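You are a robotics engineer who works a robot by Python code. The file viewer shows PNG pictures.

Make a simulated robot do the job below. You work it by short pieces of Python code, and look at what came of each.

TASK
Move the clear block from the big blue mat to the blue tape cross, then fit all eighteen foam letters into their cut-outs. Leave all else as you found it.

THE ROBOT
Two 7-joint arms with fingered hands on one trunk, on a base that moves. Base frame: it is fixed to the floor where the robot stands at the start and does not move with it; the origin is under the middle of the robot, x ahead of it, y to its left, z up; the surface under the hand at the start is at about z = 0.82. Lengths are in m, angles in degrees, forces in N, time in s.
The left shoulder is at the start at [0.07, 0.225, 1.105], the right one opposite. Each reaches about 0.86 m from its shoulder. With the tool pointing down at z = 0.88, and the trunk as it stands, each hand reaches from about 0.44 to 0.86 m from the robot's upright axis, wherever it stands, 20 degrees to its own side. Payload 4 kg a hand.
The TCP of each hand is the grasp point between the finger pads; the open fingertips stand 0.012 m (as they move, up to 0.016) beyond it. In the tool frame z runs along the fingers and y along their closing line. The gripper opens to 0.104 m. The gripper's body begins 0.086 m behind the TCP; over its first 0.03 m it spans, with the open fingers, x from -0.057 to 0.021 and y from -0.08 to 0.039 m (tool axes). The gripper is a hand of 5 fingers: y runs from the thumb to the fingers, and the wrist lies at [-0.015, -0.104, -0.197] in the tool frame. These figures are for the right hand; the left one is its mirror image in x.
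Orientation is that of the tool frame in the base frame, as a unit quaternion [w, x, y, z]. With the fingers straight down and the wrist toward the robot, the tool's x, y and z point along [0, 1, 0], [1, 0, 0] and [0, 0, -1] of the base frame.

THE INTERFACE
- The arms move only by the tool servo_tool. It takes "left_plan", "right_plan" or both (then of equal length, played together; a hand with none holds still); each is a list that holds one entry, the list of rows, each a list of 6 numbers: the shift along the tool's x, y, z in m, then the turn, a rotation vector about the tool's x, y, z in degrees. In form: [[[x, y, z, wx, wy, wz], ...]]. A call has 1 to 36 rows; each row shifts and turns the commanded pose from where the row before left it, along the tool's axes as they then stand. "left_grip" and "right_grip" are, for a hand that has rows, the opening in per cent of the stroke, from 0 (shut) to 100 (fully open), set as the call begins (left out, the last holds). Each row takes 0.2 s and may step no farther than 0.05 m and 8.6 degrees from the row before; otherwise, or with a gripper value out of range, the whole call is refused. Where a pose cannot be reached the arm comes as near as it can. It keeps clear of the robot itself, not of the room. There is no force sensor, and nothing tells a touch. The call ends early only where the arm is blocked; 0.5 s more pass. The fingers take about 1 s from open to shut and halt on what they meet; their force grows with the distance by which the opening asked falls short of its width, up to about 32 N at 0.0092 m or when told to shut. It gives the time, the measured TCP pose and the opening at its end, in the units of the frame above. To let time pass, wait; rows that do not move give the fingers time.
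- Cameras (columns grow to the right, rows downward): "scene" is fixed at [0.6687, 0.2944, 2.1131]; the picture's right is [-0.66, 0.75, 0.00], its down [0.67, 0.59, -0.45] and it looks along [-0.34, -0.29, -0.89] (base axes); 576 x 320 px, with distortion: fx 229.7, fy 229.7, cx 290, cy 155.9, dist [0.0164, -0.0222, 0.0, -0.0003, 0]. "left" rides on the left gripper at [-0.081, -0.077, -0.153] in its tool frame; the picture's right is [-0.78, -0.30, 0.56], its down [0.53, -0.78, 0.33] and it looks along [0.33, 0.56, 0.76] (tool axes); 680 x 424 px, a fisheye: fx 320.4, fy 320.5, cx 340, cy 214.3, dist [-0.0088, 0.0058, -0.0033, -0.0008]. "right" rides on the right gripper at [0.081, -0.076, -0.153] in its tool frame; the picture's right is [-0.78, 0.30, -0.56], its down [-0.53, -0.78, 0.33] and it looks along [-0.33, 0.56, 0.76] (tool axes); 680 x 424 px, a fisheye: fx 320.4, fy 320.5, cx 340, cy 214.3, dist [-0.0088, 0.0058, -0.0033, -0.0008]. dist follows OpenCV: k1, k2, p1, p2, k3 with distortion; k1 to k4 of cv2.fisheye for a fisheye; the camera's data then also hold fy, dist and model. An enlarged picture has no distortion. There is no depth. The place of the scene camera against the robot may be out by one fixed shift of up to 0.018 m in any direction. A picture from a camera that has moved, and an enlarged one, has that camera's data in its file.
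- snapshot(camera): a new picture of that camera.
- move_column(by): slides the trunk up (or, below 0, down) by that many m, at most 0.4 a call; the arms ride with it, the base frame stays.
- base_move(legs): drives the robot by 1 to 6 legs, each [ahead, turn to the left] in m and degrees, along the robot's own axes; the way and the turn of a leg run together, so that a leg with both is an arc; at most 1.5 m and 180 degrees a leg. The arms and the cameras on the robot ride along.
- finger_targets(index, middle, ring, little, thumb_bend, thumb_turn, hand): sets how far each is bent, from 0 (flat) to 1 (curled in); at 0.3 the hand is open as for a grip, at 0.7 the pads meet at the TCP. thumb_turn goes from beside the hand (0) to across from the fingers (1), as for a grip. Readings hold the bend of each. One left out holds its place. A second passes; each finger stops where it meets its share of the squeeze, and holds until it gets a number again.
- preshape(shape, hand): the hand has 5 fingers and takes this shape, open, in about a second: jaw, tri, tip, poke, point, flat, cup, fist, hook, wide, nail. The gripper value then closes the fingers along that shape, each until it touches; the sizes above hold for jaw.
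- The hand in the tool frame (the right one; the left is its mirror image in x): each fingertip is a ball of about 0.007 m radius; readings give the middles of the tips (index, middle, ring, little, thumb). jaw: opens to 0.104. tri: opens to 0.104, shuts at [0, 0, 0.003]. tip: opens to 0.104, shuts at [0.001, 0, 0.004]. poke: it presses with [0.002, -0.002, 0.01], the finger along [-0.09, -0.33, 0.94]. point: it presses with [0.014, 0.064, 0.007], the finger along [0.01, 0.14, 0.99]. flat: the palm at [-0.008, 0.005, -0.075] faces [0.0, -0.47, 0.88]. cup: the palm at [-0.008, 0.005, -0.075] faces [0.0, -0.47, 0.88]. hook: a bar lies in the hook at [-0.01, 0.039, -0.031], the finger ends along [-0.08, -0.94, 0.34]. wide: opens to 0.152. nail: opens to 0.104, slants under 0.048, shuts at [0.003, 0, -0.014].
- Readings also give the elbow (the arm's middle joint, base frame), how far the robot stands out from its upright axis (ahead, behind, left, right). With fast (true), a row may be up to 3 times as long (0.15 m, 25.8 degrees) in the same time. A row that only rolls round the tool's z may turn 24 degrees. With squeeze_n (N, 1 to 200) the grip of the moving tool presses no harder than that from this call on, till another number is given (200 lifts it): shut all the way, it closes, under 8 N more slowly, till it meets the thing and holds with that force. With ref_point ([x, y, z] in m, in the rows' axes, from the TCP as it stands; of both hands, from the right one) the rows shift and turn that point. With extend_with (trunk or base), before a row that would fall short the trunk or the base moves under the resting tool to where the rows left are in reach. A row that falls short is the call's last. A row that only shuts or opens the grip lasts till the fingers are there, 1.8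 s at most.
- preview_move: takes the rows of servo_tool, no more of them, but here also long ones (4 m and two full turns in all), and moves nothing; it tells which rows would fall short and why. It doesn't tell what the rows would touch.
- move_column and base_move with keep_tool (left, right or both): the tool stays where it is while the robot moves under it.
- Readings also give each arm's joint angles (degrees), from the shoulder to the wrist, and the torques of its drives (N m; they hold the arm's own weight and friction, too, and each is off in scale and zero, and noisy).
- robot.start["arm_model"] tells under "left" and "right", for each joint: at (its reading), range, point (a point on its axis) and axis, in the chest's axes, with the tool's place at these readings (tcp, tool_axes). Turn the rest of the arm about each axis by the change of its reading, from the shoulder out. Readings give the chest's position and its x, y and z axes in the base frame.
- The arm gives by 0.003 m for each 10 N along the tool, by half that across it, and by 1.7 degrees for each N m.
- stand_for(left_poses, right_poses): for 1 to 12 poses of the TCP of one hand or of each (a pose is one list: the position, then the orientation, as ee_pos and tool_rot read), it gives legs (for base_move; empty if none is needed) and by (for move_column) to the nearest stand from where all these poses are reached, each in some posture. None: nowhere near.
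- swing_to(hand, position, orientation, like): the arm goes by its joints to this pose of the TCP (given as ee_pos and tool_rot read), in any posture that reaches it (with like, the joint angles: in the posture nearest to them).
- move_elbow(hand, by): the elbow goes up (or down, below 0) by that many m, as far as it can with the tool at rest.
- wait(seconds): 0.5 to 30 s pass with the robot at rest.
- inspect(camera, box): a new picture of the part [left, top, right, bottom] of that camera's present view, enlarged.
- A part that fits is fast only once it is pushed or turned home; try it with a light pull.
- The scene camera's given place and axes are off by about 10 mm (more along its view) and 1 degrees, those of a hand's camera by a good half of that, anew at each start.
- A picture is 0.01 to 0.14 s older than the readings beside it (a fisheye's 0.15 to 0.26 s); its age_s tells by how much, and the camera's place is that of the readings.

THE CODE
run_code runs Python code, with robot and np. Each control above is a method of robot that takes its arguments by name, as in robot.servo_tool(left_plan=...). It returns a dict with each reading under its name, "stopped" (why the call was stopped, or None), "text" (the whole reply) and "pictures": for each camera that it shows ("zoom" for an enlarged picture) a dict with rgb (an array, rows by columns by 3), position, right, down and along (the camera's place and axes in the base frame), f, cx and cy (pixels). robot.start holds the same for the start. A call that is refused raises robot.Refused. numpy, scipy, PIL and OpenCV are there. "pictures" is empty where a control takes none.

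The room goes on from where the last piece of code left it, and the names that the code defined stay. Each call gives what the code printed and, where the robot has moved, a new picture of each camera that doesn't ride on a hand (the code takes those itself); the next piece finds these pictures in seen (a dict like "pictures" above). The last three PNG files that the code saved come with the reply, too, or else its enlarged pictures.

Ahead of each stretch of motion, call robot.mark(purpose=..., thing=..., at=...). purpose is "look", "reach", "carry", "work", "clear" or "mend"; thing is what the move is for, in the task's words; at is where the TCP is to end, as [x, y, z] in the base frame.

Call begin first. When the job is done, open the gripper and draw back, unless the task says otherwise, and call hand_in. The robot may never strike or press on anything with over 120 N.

Request:
begin()

```text
The code runs in /workdir/runs/start0.
time: 0.0
left_ee_pos: [0.4836, 0.3872, 0.9808]
left_tool_rot: [0.0, 0.707, 0.707, 0.0]
left_width: 0.1037
left_shape: jaw
left_bend: [0.3, 0.3, 0.3, 0.3, 0.3, 0.97]
left_fingertips: [[-0.0056, 0.0577, 0.0026], [0.0113, 0.0594, 0.0047], [0.0284, 0.0603, -0.0006], [0.0427, 0.0569, -0.0187], [-0.0006, -0.0595, 0.0025]]
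left_joint angles: [31.3, 60.6, 0.3, 118.0, 61.3, -98.4, 24.3]
left_joint torques: [10.01, 8.01, 5.89, 1.45, -0.39, 0.75, 0.02]
left_elbow: [0.1726, 0.5149, 0.9772]
right_ee_pos: [0.5835, -0.0476, 1.0554]
right_tool_rot: [0.0, 0.707, 0.707, 0.001]
right_width: 0.1035
right_shape: jaw
right_bend: [0.3, 0.3, 0.3, 0.3, 0.3, 0.97]
right_fingertips: [[0.0056, 0.0588, 0.0029], [-0.0117, 0.0586, 0.0041], [-0.0282, 0.0582, 0.0002], [-0.0431, 0.0564, -0.019], [-0.0007, -0.0585, 0.0021]]
right_joint angles: [97.6, 23.4, -73.7, 94.4, -116.5, 95.2, -114.2]
right_joint torques: [15.97, -0.9, 6.65, 0.07, -0.56, -0.34, -0.04]
right_elbow: [0.3775, -0.3366, 1.153]
trunk travel left (down, up): [-0.6, 0.34]
robot x, y, heading: [0.0002, -0.0003, 0.1]
stands out: [0.66, 0.27, 0.591, 0.409]
chest position: [0.0003, -0.0013, 1.1042]
chest axes: [[1.0, 0.0, -0.0002], [0.0, 1.0, -0.0001], [0.0002, 0.0001, 1.0]]
at 0 s; pictures: scene
```

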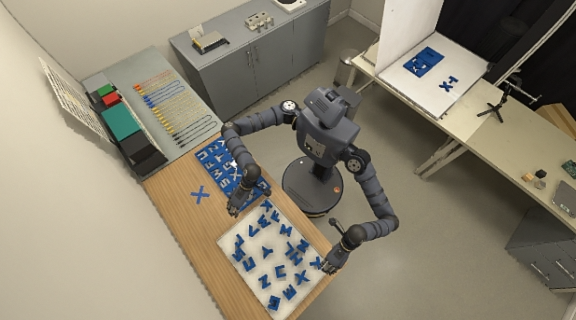

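```python
import numpy as np, cv2
from PIL import Image
print(robot.start.keys())
print(robot.start['arm_model'])
def save(p,name):
    Image.fromarray(p['rgb']).save(name)
r=robot.inspect(camera='scene',box=[170,120,350,320])
print(r['text'])
p=r['pictures']['zoom']; print({k:v for k,v in p.items() if k!='rgb'}, p['rgb'].shape)
save(p,'z0.png')
for c in ['left','right']:
    r=robot.snapshot(camera=c)
    p=r['pictures'][c]; print({k:v for k,v in p.items() if k!='rgb'})
    save(p,c+'0.png')
```

```text
dict_keys(['stopped', 'text', 'time', 'left_ee_pos', 'left_tool_rot', 'left_width', 'left_shape', 'left_bend', 'left_fingertips', 'left_joint angles', 'left_joint torques', 'left_elbow', 'right_ee_pos', 'right_tool_rot', 'right_width', 'right_shape', 'right_bend', 'right_fingertips', 'right_joint angles', 'right_joint torques', 'right_elbow', 'trunk travel left (down, up)', 'robot x, y, heading', 'stands out', 'chest position', 'chest axes', 'pictures', 'arm_model'])
{'left': {'at': [31.32, 60.61, 0.25, 118.04, 61.26, -98.37, 24.34], 'range': [[-66.0, 170.0], [-23.0, 147.0], [-147.0, 147.0], [2.0, 144.0], [-164.0, 164.0], [-115.0, 115.0], [-172.0, 172.0]], 'point': [[0.0698, 0.1548, 0.0001], [0.0698, 0.2248, 0.0001], [0.0951, 0.3111, -0.0414], [0.1711, 0.5124, -0.1277], [0.2463, 0.4874, -0.0648], [0.3796, 0.4014, 0.074], [0.4127, 0.4014, 0.0301]], 'axis': [[0.0, -1.0, -0.0001], [0.8542, -0.0001, 0.52], [-0.2552, -0.8713, 0.4191], [0.4568, -0.4907, -0.742], [-0.6322, 0.4078, -0.6588], [-0.3291, -0.9111, -0.2481], [-0.6019, 0.0, 0.7986]], 'slides': [False, False, False, False, False, False, False], 'tcp': [0.484, 0.3864, -0.1232], 'tool_axes': [[-0.0001, 1.0, 0.0], [1.0, 0.0001, 0.0001], [0.0001, 0.0, -1.0]]}, 'right': {'at': [97.62, 23.41, -73.72, 94.37, -116.51, 95.23,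 -114.16], 'range': [[-66.0, 170.0], [-23.0, 147.0], [-147.0, 147.0], [2.0, 144.0], [-164.0, 164.0], [-115.0, 115.0], [-172.0, 172.0]], 'point': [[0.0698, -0.1552, 0.0001], [0.0698, -0.2252, 0.0], [0.1599, -0.2645, 0.0121], [0.3768, -0.3387, 0.0468], [0.4223, -0.2551, 0.0813], [0.4793, -0.0636, 0.1484], [0.5124, -0.0636, 0.1045]], 'axis': [[0.0, -1.0, -0.0001], [0.1327, 0.0001, -0.9912], [0.9096, -0.3974, 0.1218], [-0.2378, -0.2573, 0.9366], [0.2705, 0.9086, 0.3183], [-0.7287, 0.4093, -0.5491], [0.6019, 0.0002, -0.7986]], 'slides': [False, False, False, False, False, False, False], 'tcp': [0.5838, -0.0485, -0.0488], 'tool_axes': [[-0.0001, 1.0, 0.0002], [1.0, 0.0001, 0.0001], [0.0001, 0.0002, -1.0]]}}
1.60 times; it has an f, cx and cy of its own
{'position': array([0.6687, 0.2944, 2.1131]), 'right': array([-0.6588,  0.7523,  0.    ]), 'down': array([ 0.6731,  0.5895, -0.4465]), 'along': array([-0.3359, -0.2942, -0.8948]), 'f': 367.3, 'cx': 336.0, 'cy': 57.3, 'age_s': 0.022} (320, 576, 3)
{'position': array([0.4087, 0.3058, 1.1334]), 'right': array([-0.2976, -0.7754, -0.5569]), 'down': array([-0.7764,  0.536 , -0.3314]), 'along': array([ 0.5555,  0.3338, -0.7616]), 'f': 320.4, 'cx': 340.0, 'cy': 214.3, 'fy': 320.5, 'dist': array([-0.0088,  0.0058, -0.0033, -0.0008]), 'model': 'fisheye', 'age_s': 0.208}
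{'position': array([0.5078, 0.0337, 1.2079]), 'right': array([ 0.2958, -0.7761,  0.557 ]), 'down': array([-0.7764, -0.535 , -0.3331]), 'along': array([ 0.5565, -0.3339, -0.7607]), 'f': 320.4, 'cx': 340.0, 'cy': 214.3, 'fy': 320.5, 'dist': array([-0.0088,  0.0058, -0.0033, -0.0008]), 'model': 'fisheye', 'age_s': 0.21}
at 0 s; pictures: z0.png, left0.png, right0.png
```

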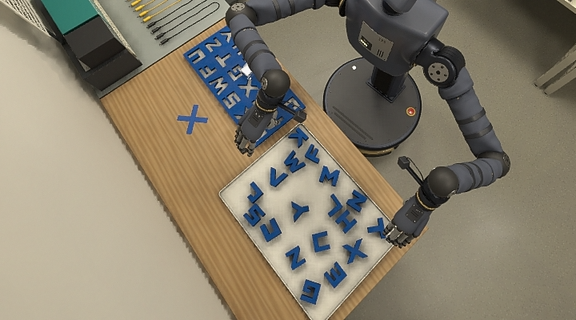

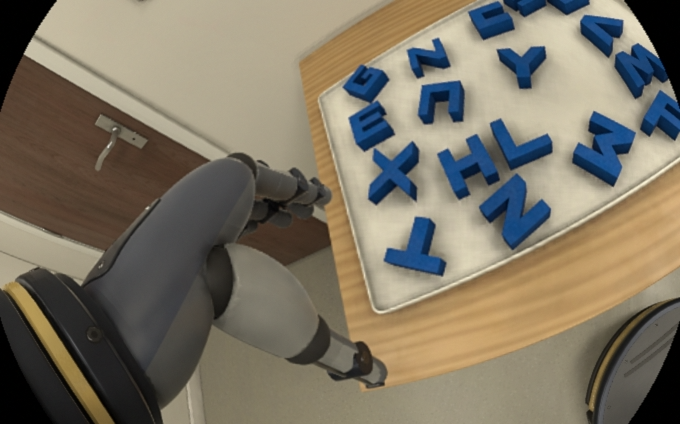

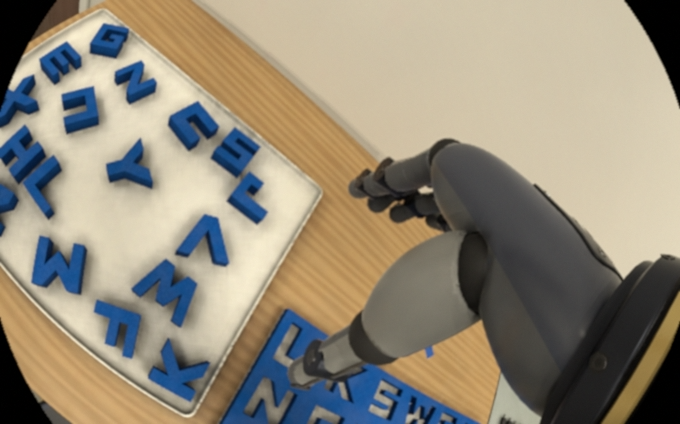

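```python
r=robot.inspect(camera='scene',box=[185,130,281,226]); p=r['pictures']['zoom']; print(r['text'],p['rgb'].shape); save(p,'z1.png')
r=robot.inspect(camera='scene',box=[215,195,335,320]); p=r['pictures']['zoom']; print(r['text'],p['rgb'].shape); save(p,'z2.png')
r=robot.inspect(camera='scene',box=[400,30,496,110]); p=r['pictures']['zoom']; print(r['text'],p['rgb'].shape); save(p,'z3.png')
```

```text
3.34 times; it has an f, cx and cy of its own (320, 576, 3)
2.56 times; it has an f, cx and cy of its own (320, 576, 3)
3.93 times; it has an f, cx and cy of its own (320, 576, 3)
at 0 s; pictures: z1.png, z2.png, z3.png
```

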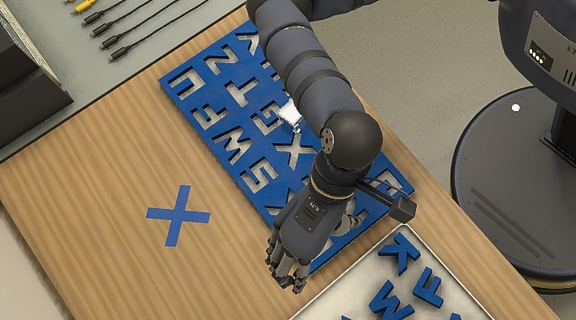

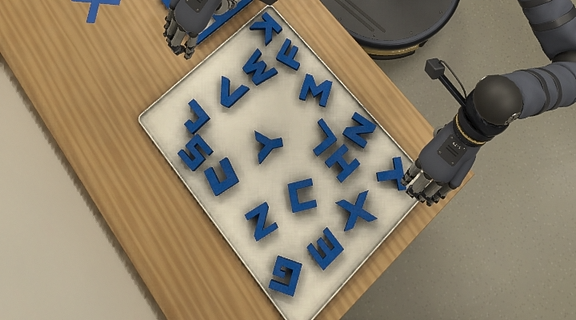

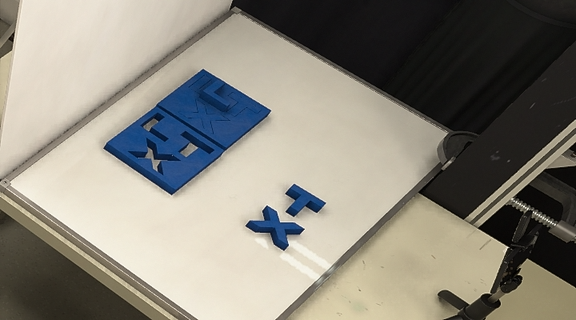

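```python
from scipy.spatial.transform import Rotation as Rot
def camR(p): return np.array([p['right'],p['down'],p['along']],float)
def project(p,P):
    P=np.asarray(P,float); sh=P.shape[:-1]
    X=(P.reshape(-1,3)-p['position'])@camR(p).T
    z=X[:,2]
    fy=p.get('fy',p['f'])
    if p.get('model')=='fisheye':
        r=np.hypot(X[:,0],X[:,1]); th=np.arctan2(r,z); k=p['dist']
        td=th*(1+k[0]*th**2+k[1]*th**4+k[2]*th**6+k[3]*th**8)
        s=td/np.maximum(r,1e-9); x=X[:,0]*s; y=X[:,1]*s
    else:
        x=X[:,0]/z; y=X[:,1]/z
        if 'dist' in p:
            k1,k2,p1,p2,k3=p['dist']; r2=x*x+y*y; c=1+k1*r2+k2*r2**2+k3*r2**3
            x,y=x*c+2*p1*x*y+p2*(r2+2*x*x), y*c+p1*(r2+2*y*y)+2*p2*x*y
        x=np.where(z>0,x,1e4)
    return np.stack([p['f']*x+p['cx'],fy*y+p['cy']],-1).reshape(*sh,2)
def ray(p,uv):
    uv=np.asarray(uv,float).reshape(-1,2); fy=p.get('fy',p['f'])
    x=(uv[:,0]-p['cx'])/p['f']; y=(uv[:,1]-p['cy'])/fy
    if p.get('model')=='fisheye':
        td=np.hypot(x,y); th=td.copy(); k=p['dist']
        for _ in range(10): th=td/(1+k[0]*th**2+k[1]*th**4+k[2]*th**6+k[3]*th**8)
        s=np.sin(th)/np.maximum(td,1e-9); d=np.stack([x*s,y*s,np.cos(th)],-1)
    else:
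        if 'dist' in p:
            u=cv2.undistortPoints(np.stack([x,y],-1)[:,None],np.eye(3),np.array(p['dist']))[:,0]; x,y=u[:,0],u[:,1]
        d=np.stack([x,y,np.ones_like(x)],-1); d/=np.linalg.norm(d,axis=1)[:,None]
    return d@camR(p)
def onplane(p,uv,z):
    d=ray(p,uv); t=(z-p['position'][2])/d[:,2]; return p['position']+d*t[:,None]
def ortho(p,xr,yr,z,res=0.001):
    # up = +x, left = +y
    xs=np.arange(xr[1],xr[0],-res); ys=np.arange(yr[1],yr[0],-res)
    X,Y=np.meshgrid(xs,ys,indexing='ij')
    uv=project(p,np.stack([X,Y,np.full_like(X,z)],-1)).astype(np.float32)
    im=cv2.remap(p['rgb'],uv[...,0],uv[...,1],cv2.INTER_CUBIC)
    H,W=p['rgb'].shape[:2]
    ok=(uv[...,0]>=1)&(uv[...,0]<W-2)&(uv[...,1]>=1)&(uv[...,1]<H-2)
    return im,ok
def grid(im,xr,yr,res,step=0.05):
    im=im.copy()
    for x in np.arange(np.ceil(xr[0]/step)*step,xr[1],step):
        r=int(round((xr[1]-x)/res)); cv2.line(im,(0,r),(8,r),(255,0,0),1); cv2.putText(im,'%.2f'%x,(10,r+4),0,0.4,(255,0,0),1)
        for y in np.arange(np.ceil(yr[0]/step)*step,yr[1],step):
            c=int(round((yr[1]-y)/res)); cv2.circle(im,(c,r),1,(255,0,0),-1)
    for y in np.arange(np.ceil(yr[0]/step)*step,yr[1],step):
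        c=int(round((yr[1]-y)/res)); cv2.line(im,(c,0),(c,8),(255,0,0),1); cv2.putText(im,'%.2f'%y,(c-15,20),0,0.4,(255,0,0),1)
    return im
def scene_tiles(xr,yr,z):
    sp=robot.start['pictures']['scene']
    X,Y=np.meshgrid(np.linspace(*xr,30),np.linspace(*yr,30))
    uv=project(sp,np.stack([X,Y,np.full_like(X,z)],-1)).reshape(-1,2)
    tiles=[]
    for u0 in np.arange(uv[:,0].min()-4,uv[:,0].max(),84):
        for v0 in np.arange(uv[:,1].min()-4,min(uv[:,1].max(),318),44):
            v0=min(v0,320-53)
            if ((uv[:,0]>u0)&(uv[:,0]<u0+96)&(uv[:,1]>v0)&(uv[:,1]<v0+53)).any():
                tiles.append(robot.inspect(camera='scene',box=[int(u0),int(v0),int(u0)+96,int(v0)+53])['pictures']['zoom'])
    return tiles
def mosaic(tiles,xr,yr,z,res):
    acc=None
    for t in tiles:
        im,ok=ortho(t,xr,yr,z,res)
        if acc is None: acc=np.zeros(im.shape); w=np.zeros(ok.shape)
        ww=cv2.distanceTransform(np.pad(ok,1).astype(np.uint8),cv2.DIST_L2,3)[1:-1,1:-1]
        acc+=im*ww[...,None]; w+=ww
    return (acc/np.maximum(w,1e-6)[...,None]).astype(np.uint8)
XR=(0.25,0.95);YR=(-0.6,0.55)
T0=scene_tiles(XR,YR,0.83); print(len(T0))
im=mosaic(T0,XR,YR,0.835,0.001)
Image.fromarray(grid(im,XR,YR,0.001)).save('m0.png')
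```

```text
14
at 0 s; pictures: m0.png
```

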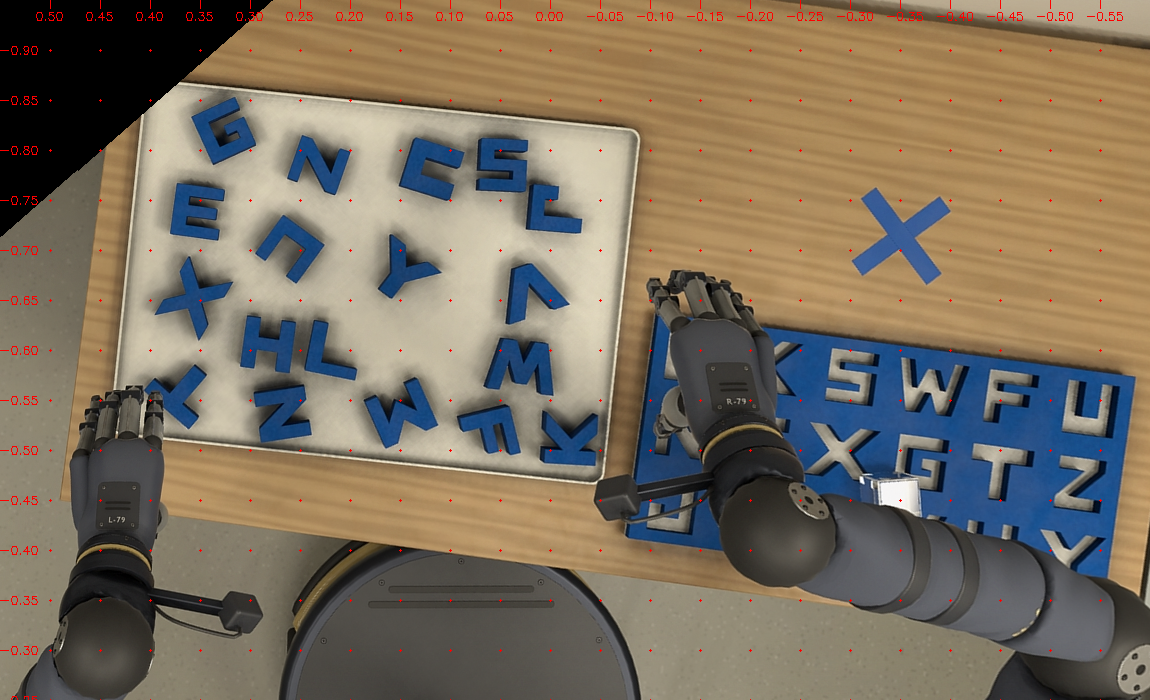

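```python
r=robot.inspect(camera='left',box=[350,100,570,290]); p=r['pictures']['zoom']; print(r['text'],{k:v for k,v in p.items() if k!='rgb'},p['rgb'].shape); save(p,'z1.png')
r=robot.inspect(camera='right',box=[20,220,260,424]); p=r['pictures']['zoom']; print(r['text'],{k:v for k,v in p.items() if k!='rgb'},p['rgb'].shape); save(p,'z2.png')
r=robot.inspect(camera='right',box=[220,300,420,424]); p=r['pictures']['zoom']; print(r['text'],{k:v for k,v in p.items() if k!='rgb'},p['rgb'].shape); save(p,'z3.png')
```

```text
2.36 times; it has an f, cx and cy of its own {'position': array([0.4087, 0.3058, 1.1334]), 'right': array([-0.2976, -0.7754, -0.5569]), 'down': array([-0.7764,  0.536 , -0.3314]), 'along': array([ 0.5555,  0.3338, -0.7616]), 'f': 755.4, 'cx': -23.7, 'cy': 402.8, 'age_s': 0.208} (680, 680, 3)
1.00 times; it has an f, cx and cy of its own {'position': array([0.5078, 0.0337, 1.2079]), 'right': array([ 0.2958, -0.7761,  0.557 ]), 'down': array([-0.7764, -0.535 , -0.3331]), 'along': array([ 0.5565, -0.3339, -0.7607]), 'f': 319.8, 'cx': 685.7, 'cy': -6.0, 'age_s': 0.21} (680, 680, 3)
2.75 times; it has an f, cx and cy of its own {'position': array([0.5078, 0.0337, 1.2079]), 'right': array([ 0.2958, -0.7761,  0.557 ]), 'down': array([-0.7764, -0.535 , -0.3331]), 'along': array([ 0.5565, -0.3339, -0.7607]), 'f': 881.8, 'cx': 413.5, 'cy': -142.4, 'age_s': 0.21} (680, 680, 3)
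at 0 s; pictures: z1.png, z2.png, z3.png
```

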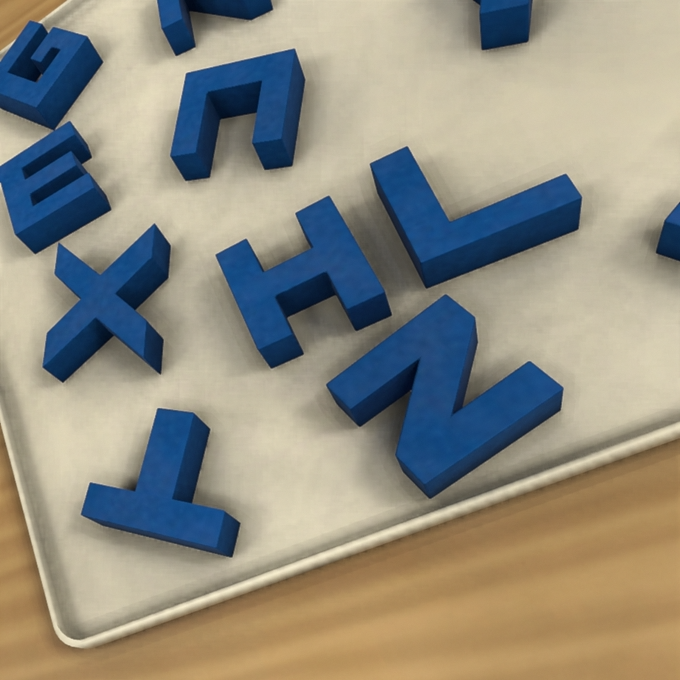

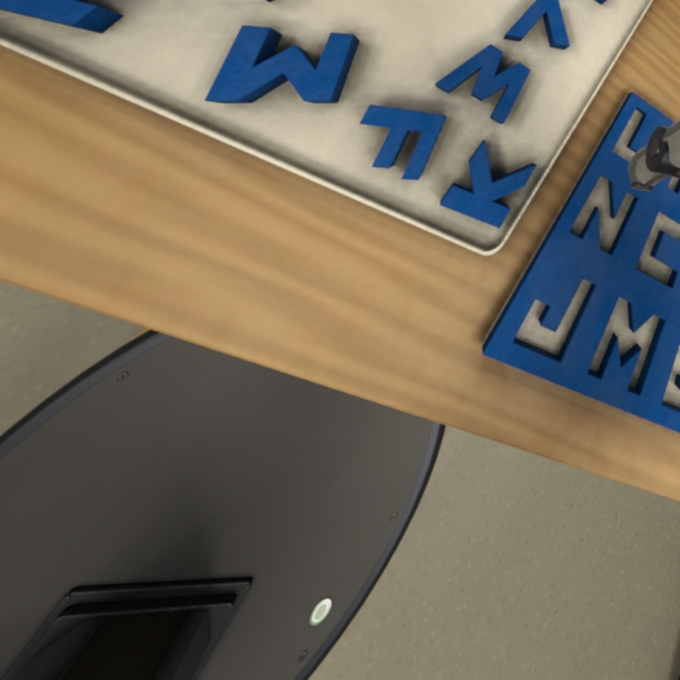

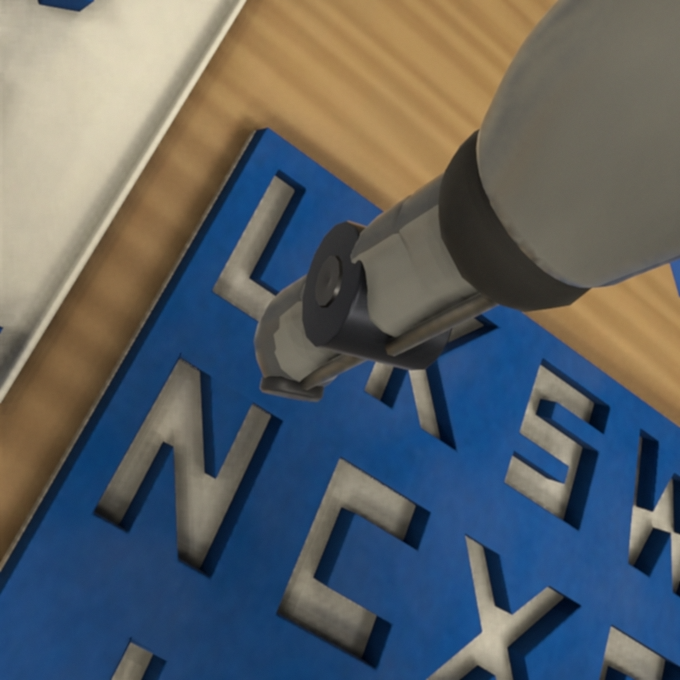

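```python
def zoom_at(cam,P,half,base=None):
    p=base if base is not None else robot.snapshot(camera=cam)['pictures'][cam]
    P=np.array(P,float)
    uv=project(p,P); d=np.linalg.norm(P-p['position'])
    h=half/d*p['f']
    H,W=p['rgb'].shape[:2]
    box=[max(0,uv[0]-h),max(0,uv[1]-h),min(W,uv[0]+h),min(H,uv[1]+h)]
    return robot.inspect(camera=cam,box=[int(round(b)) for b in box])['pictures']['zoom']
rough=dict(G=(0.82,0.327),N=(0.785,0.232),C=(0.782,0.12),S=(0.785,0.048),J=(0.74,0.0),E=(0.74,0.353),U=(0.70,0.26),Y=(0.68,0.143),V=(0.657,0.018),X=(0.652,0.356),H=(0.605,0.281),L=(0.597,0.222),W=(0.585,0.03),T=(0.55,0.372),Z=(0.537,0.268),M=(0.537,0.15),F=(0.522,0.057),K=(0.51,-0.018))
B0={c:robot.snapshot(camera=c)['pictures'][c] for c in ['left','right']}
Z0={}
for c in B0:
    for k,xy in rough.items():
        P=[*xy,0.84]; uv=project(B0[c],P)
        if 5<uv[0]<675 and 5<uv[1]<420:
            try: Z0[c,k]=zoom_at(c,P,0.042,B0[c])
            except Exception as e: print(c,k,e)
def sheet(ims,n):
    h,w=ims[0].shape[:2]; rows=(len(ims)+n-1)//n
    S=np.zeros((rows*h,n*w,3),np.uint8)
    for i,m in enumerate(ims): S[i//n*h:(i//n+1)*h,i%n*w:(i%n+1)*w]=m
    return S
for c in B0:
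    ims=[]
    for k,xy in rough.items():
        if (c,k) in Z0:
            im,ok=ortho(Z0[c,k],(xy[0]-0.05,xy[0]+0.05-1e-6),(xy[1]-0.05,xy[1]+0.05-1e-6),0.84,0.0004)
            im=im[:250,:250].copy()
        else: im=np.zeros((250,250,3),np.uint8)
        cv2.putText(im,k,(5,20),0,0.7,(255,0,0),2); ims.append(im)
    Image.fromarray(sheet(ims,6)).save(c+'_sheet.png')
print({k:round(v['f']) for k,v in Z0.items()})
```

```text
{('left', 'G'): 2537, ('left', 'N'): 2537, ('left', 'C'): 2447, ('left', 'E'): 2537, ('left', 'U'): 2537, ('left', 'Y'): 1825, ('left', 'V'): 1129, ('left', 'X'): 2537, ('left', 'H'): 2310, ('left', 'L'): 1900, ('left', 'W'): 434, ('left', 'T'): 2503, ('left', 'Z'): 1895, ('left', 'M'): 1166, ('left', 'F'): 384, ('right', 'G'): 1667, ('right', 'N'): 2016, ('right', 'C'): 2537, ('right', 'S'): 2537, ('right', 'J'): 2537, ('right', 'E'): 1173, ('right', 'U'): 1456, ('right', 'Y'): 2065, ('right', 'V'): 2537, ('right', 'X'): 400, ('right', 'H'): 952, ('right', 'L'): 1222, ('right', 'W'): 2120, ('right', 'Z'): 1437, ('right', 'M'): 1273, ('right', 'F'): 1555, ('right', 'K'): 1872}
at 0 s; pictures: left_sheet.png, right_sheet.png
```

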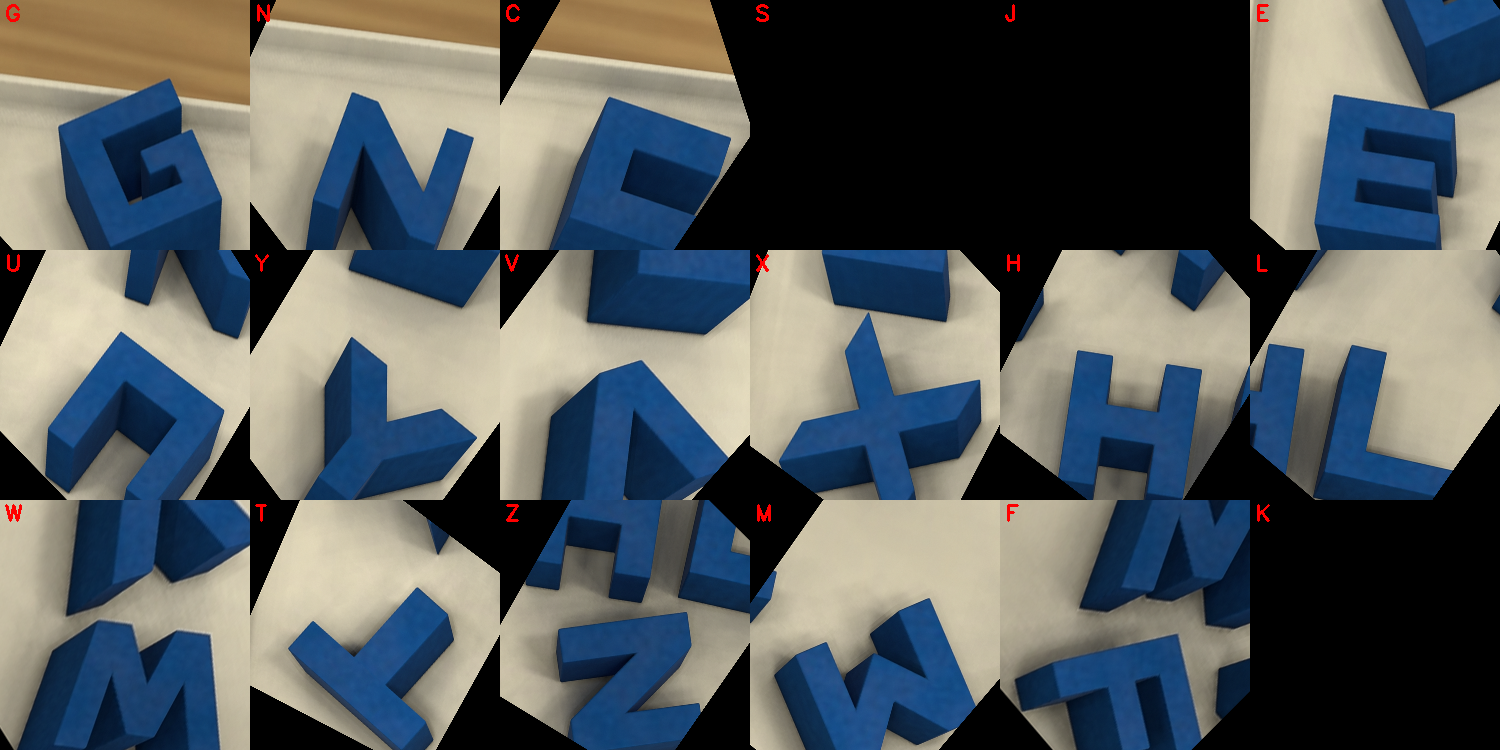

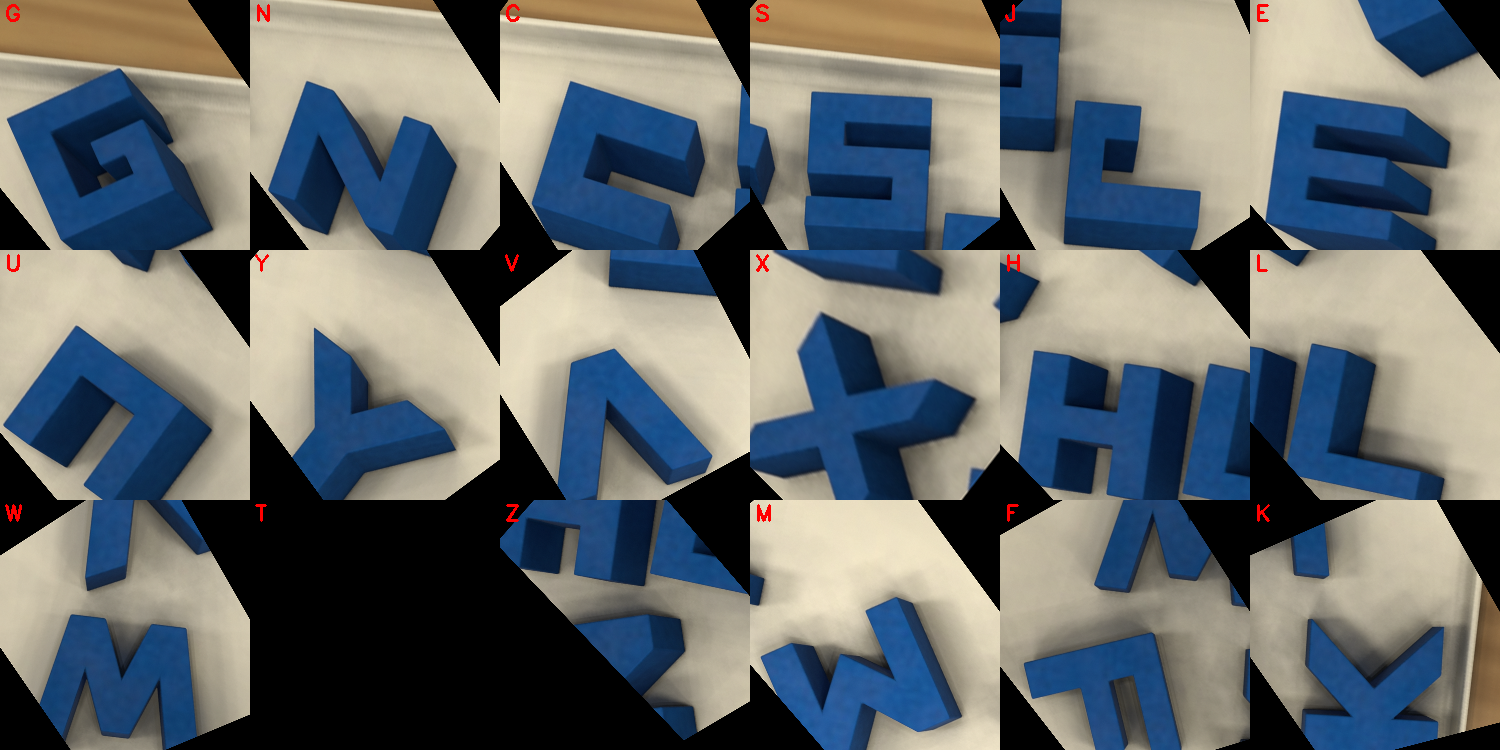

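```python
def px2xy(tile_xy,col,row,res=0.0004): return np.array([tile_xy[0]+0.05-row*res,tile_xy[1]+0.05-col*res])
def tri(rays):
    A=np.zeros((3,3));b=np.zeros(3)
    for o,d in rays:
        M=np.eye(3)-np.outer(d,d);A+=M;b+=M@o
    P=np.linalg.solve(A,b); return P,[np.linalg.norm(np.cross(P-o,d)) for o,d in rays]
for k,l,r_ in [('H',(77,102),(34,101)),('L',(102,96),(62,94)),('Y',(101,88),(64,79)),('U',(121,82),(76,76)),('N',(102,93),(57,81)),('C',(110,97),(71,82)),('E',(85,95),(34,92)),('M',(179,98),(146,97)),('F',(177,134),(153,133)),('V',(141,111),(114,99))]:
    rays=[]
    for c,q in (('left',l),('right',r_)):
        P=np.r_[px2xy(rough[k],*q),0.84]; o=B0[c]['position']; d=P-o; rays.append((o,d/np.linalg.norm(d)))
    print(k,*[np.round(a,4) for a in tri(rays)])
rough={k:(v[0]-0.022,v[1]) for k,v in rough.items()}
Z0={}
for c in B0:
    for k,xy in rough.items():
        P=[*xy,0.85]; uv=project(B0[c],P)
        if 5<uv[0]<675 and 5<uv[1]<420:
            try: Z0[c,k]=zoom_at(c,P,0.042,B0[c])
            except Exception as e: print(c,k,e)
for c in B0:
    ims=[]
    for k,xy in rough.items():
        if (c,k) in Z0:
            im,ok=ortho(Z0[c,k],(xy[0]-0.05,xy[0]+0.05-1e-6),(xy[1]-0.05,xy[1]+0.05-1e-6),0.855,0.0004)
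            im=im[:250,:250].copy()
        else: im=np.zeros((250,250,3),np.uint8)
        cv2.putText(im,k,(5,20),0,0.7,(255,0,0),2); ims.append(im)
    Image.fromarray(sheet(ims,6)).save(c+'_sheet.png')
```

```text
H [0.6066 0.3019 0.8565] [0.0035 0.0035]
L [0.602  0.2361 0.8553] [0.0034 0.0034]
Y [0.6871 0.1601 0.8534] [0.0042 0.0042]
U [0.7058 0.2653 0.8562] [0.0043 0.0043]
N [0.7845 0.2457 0.8556] [0.0048 0.0048]
C [0.7822 0.1346 0.8541] [0.005 0.005]
E [0.7367 0.3673 0.8581] [0.0042 0.0042]
M [0.5444 0.1367 0.8528] [0.0026 0.0026]
F [0.5168 0.0449 0.8489] [0.0018 0.0018]
V [0.6592 0.0212 0.8495] [0.0041 0.0041]
at 0 s; pictures: left_sheet.png, right_sheet.png
```

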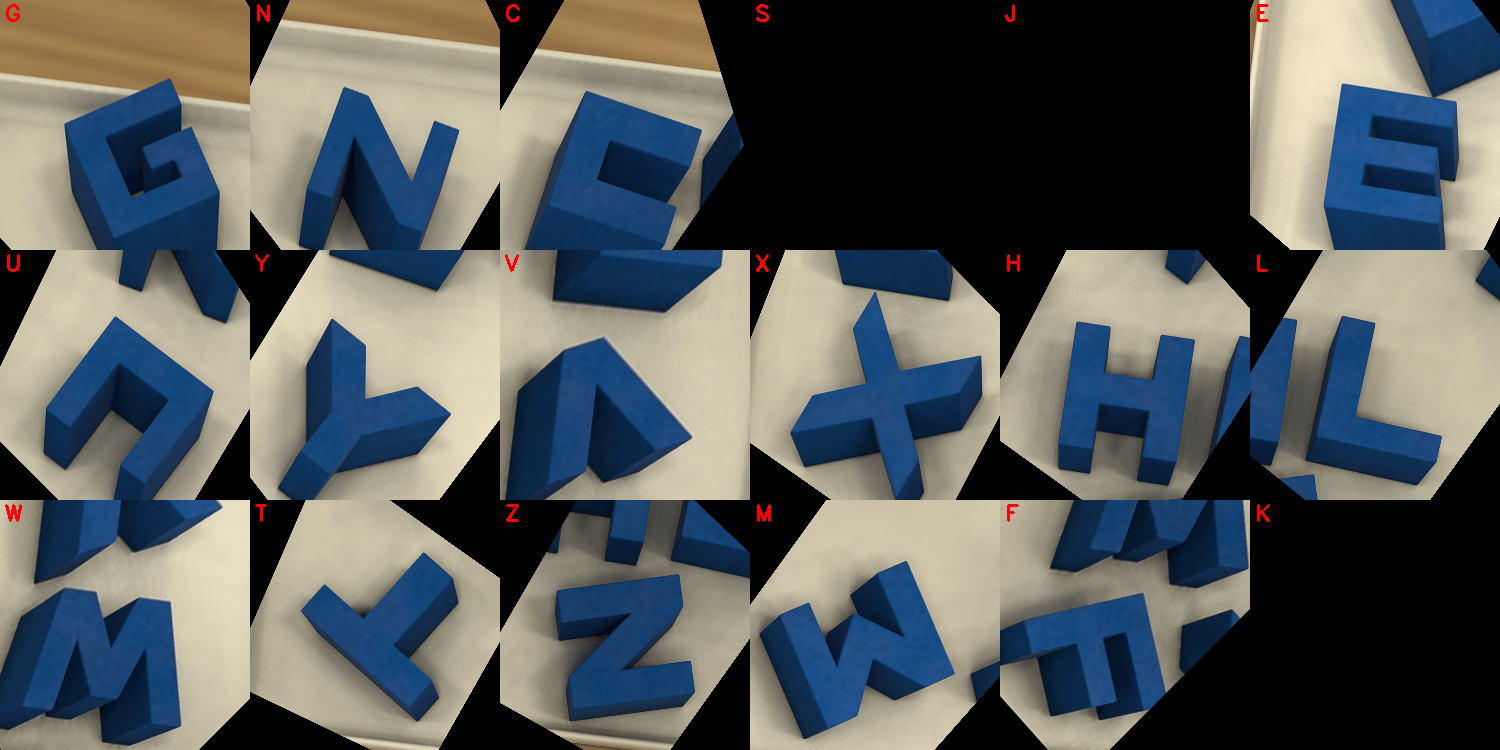

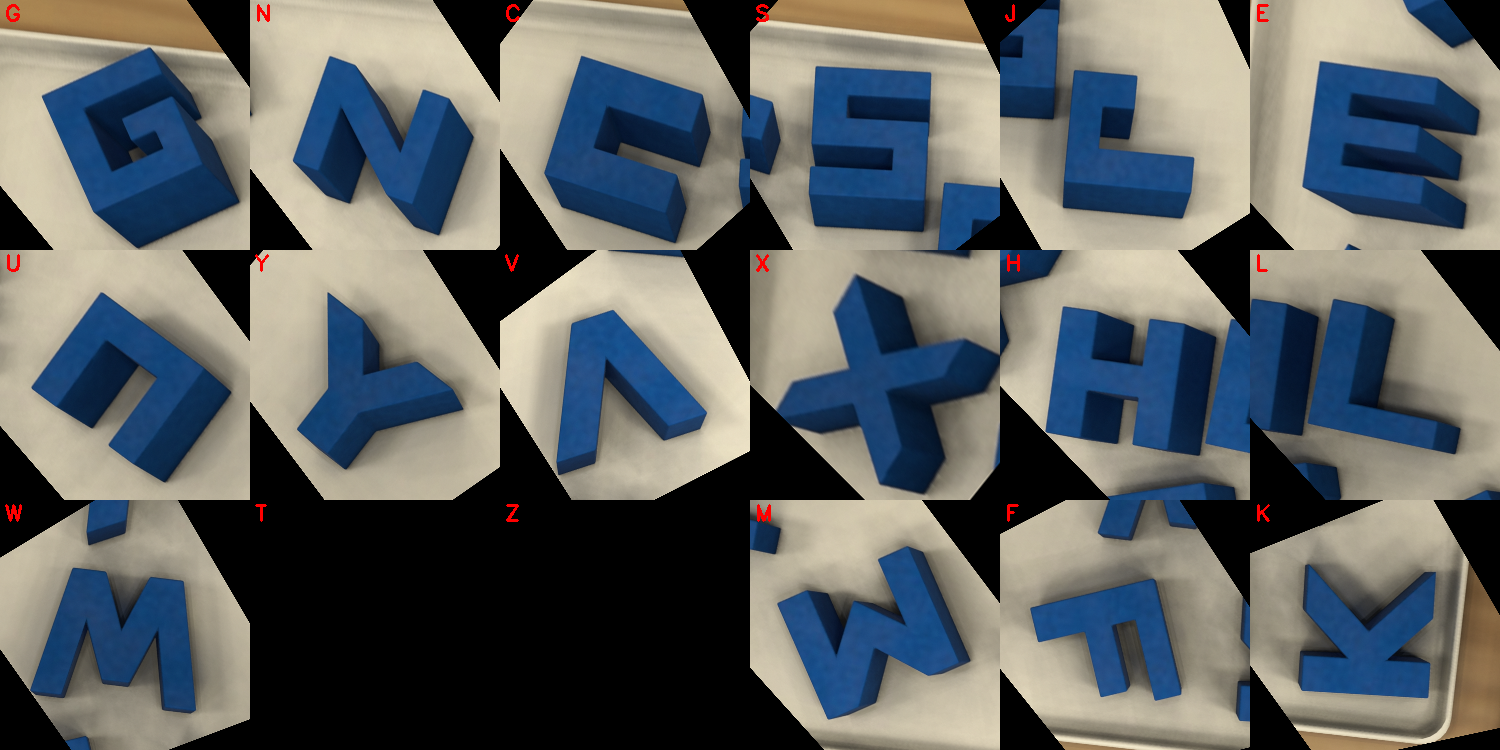

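```python
best={k:('left' if k in 'GHLTZXU' else 'right') for k in rough}
RES=0.0002
tilec={}
ims=[]
for k,xy in rough.items():
    c=best[k]
    cx=(xy[0]-(0.008 if c=='left' else 0.002),xy[1]-(0.003 if c=='left' else 0))
    tilec[k]=cx
    im,ok=ortho(Z0[c,k],(cx[0]-0.05,cx[0]+0.05-1e-6),(cx[1]-0.05,cx[1]+0.05-1e-6),0.855,RES)
    im=np.clip(im[:500,:500].astype(float)*1.7,0,255).astype(np.uint8)
    cv2.putText(im,k,(5,20),0,0.7,(255,0,0),2); ims.append(im)
for i in range(3): Image.fromarray(sheet(ims[6*i:6*i+6],3)).save(f'pick{i}.png')
```

```text
at 0 s; pictures: pick0.png, pick1.png, pick2.png
```

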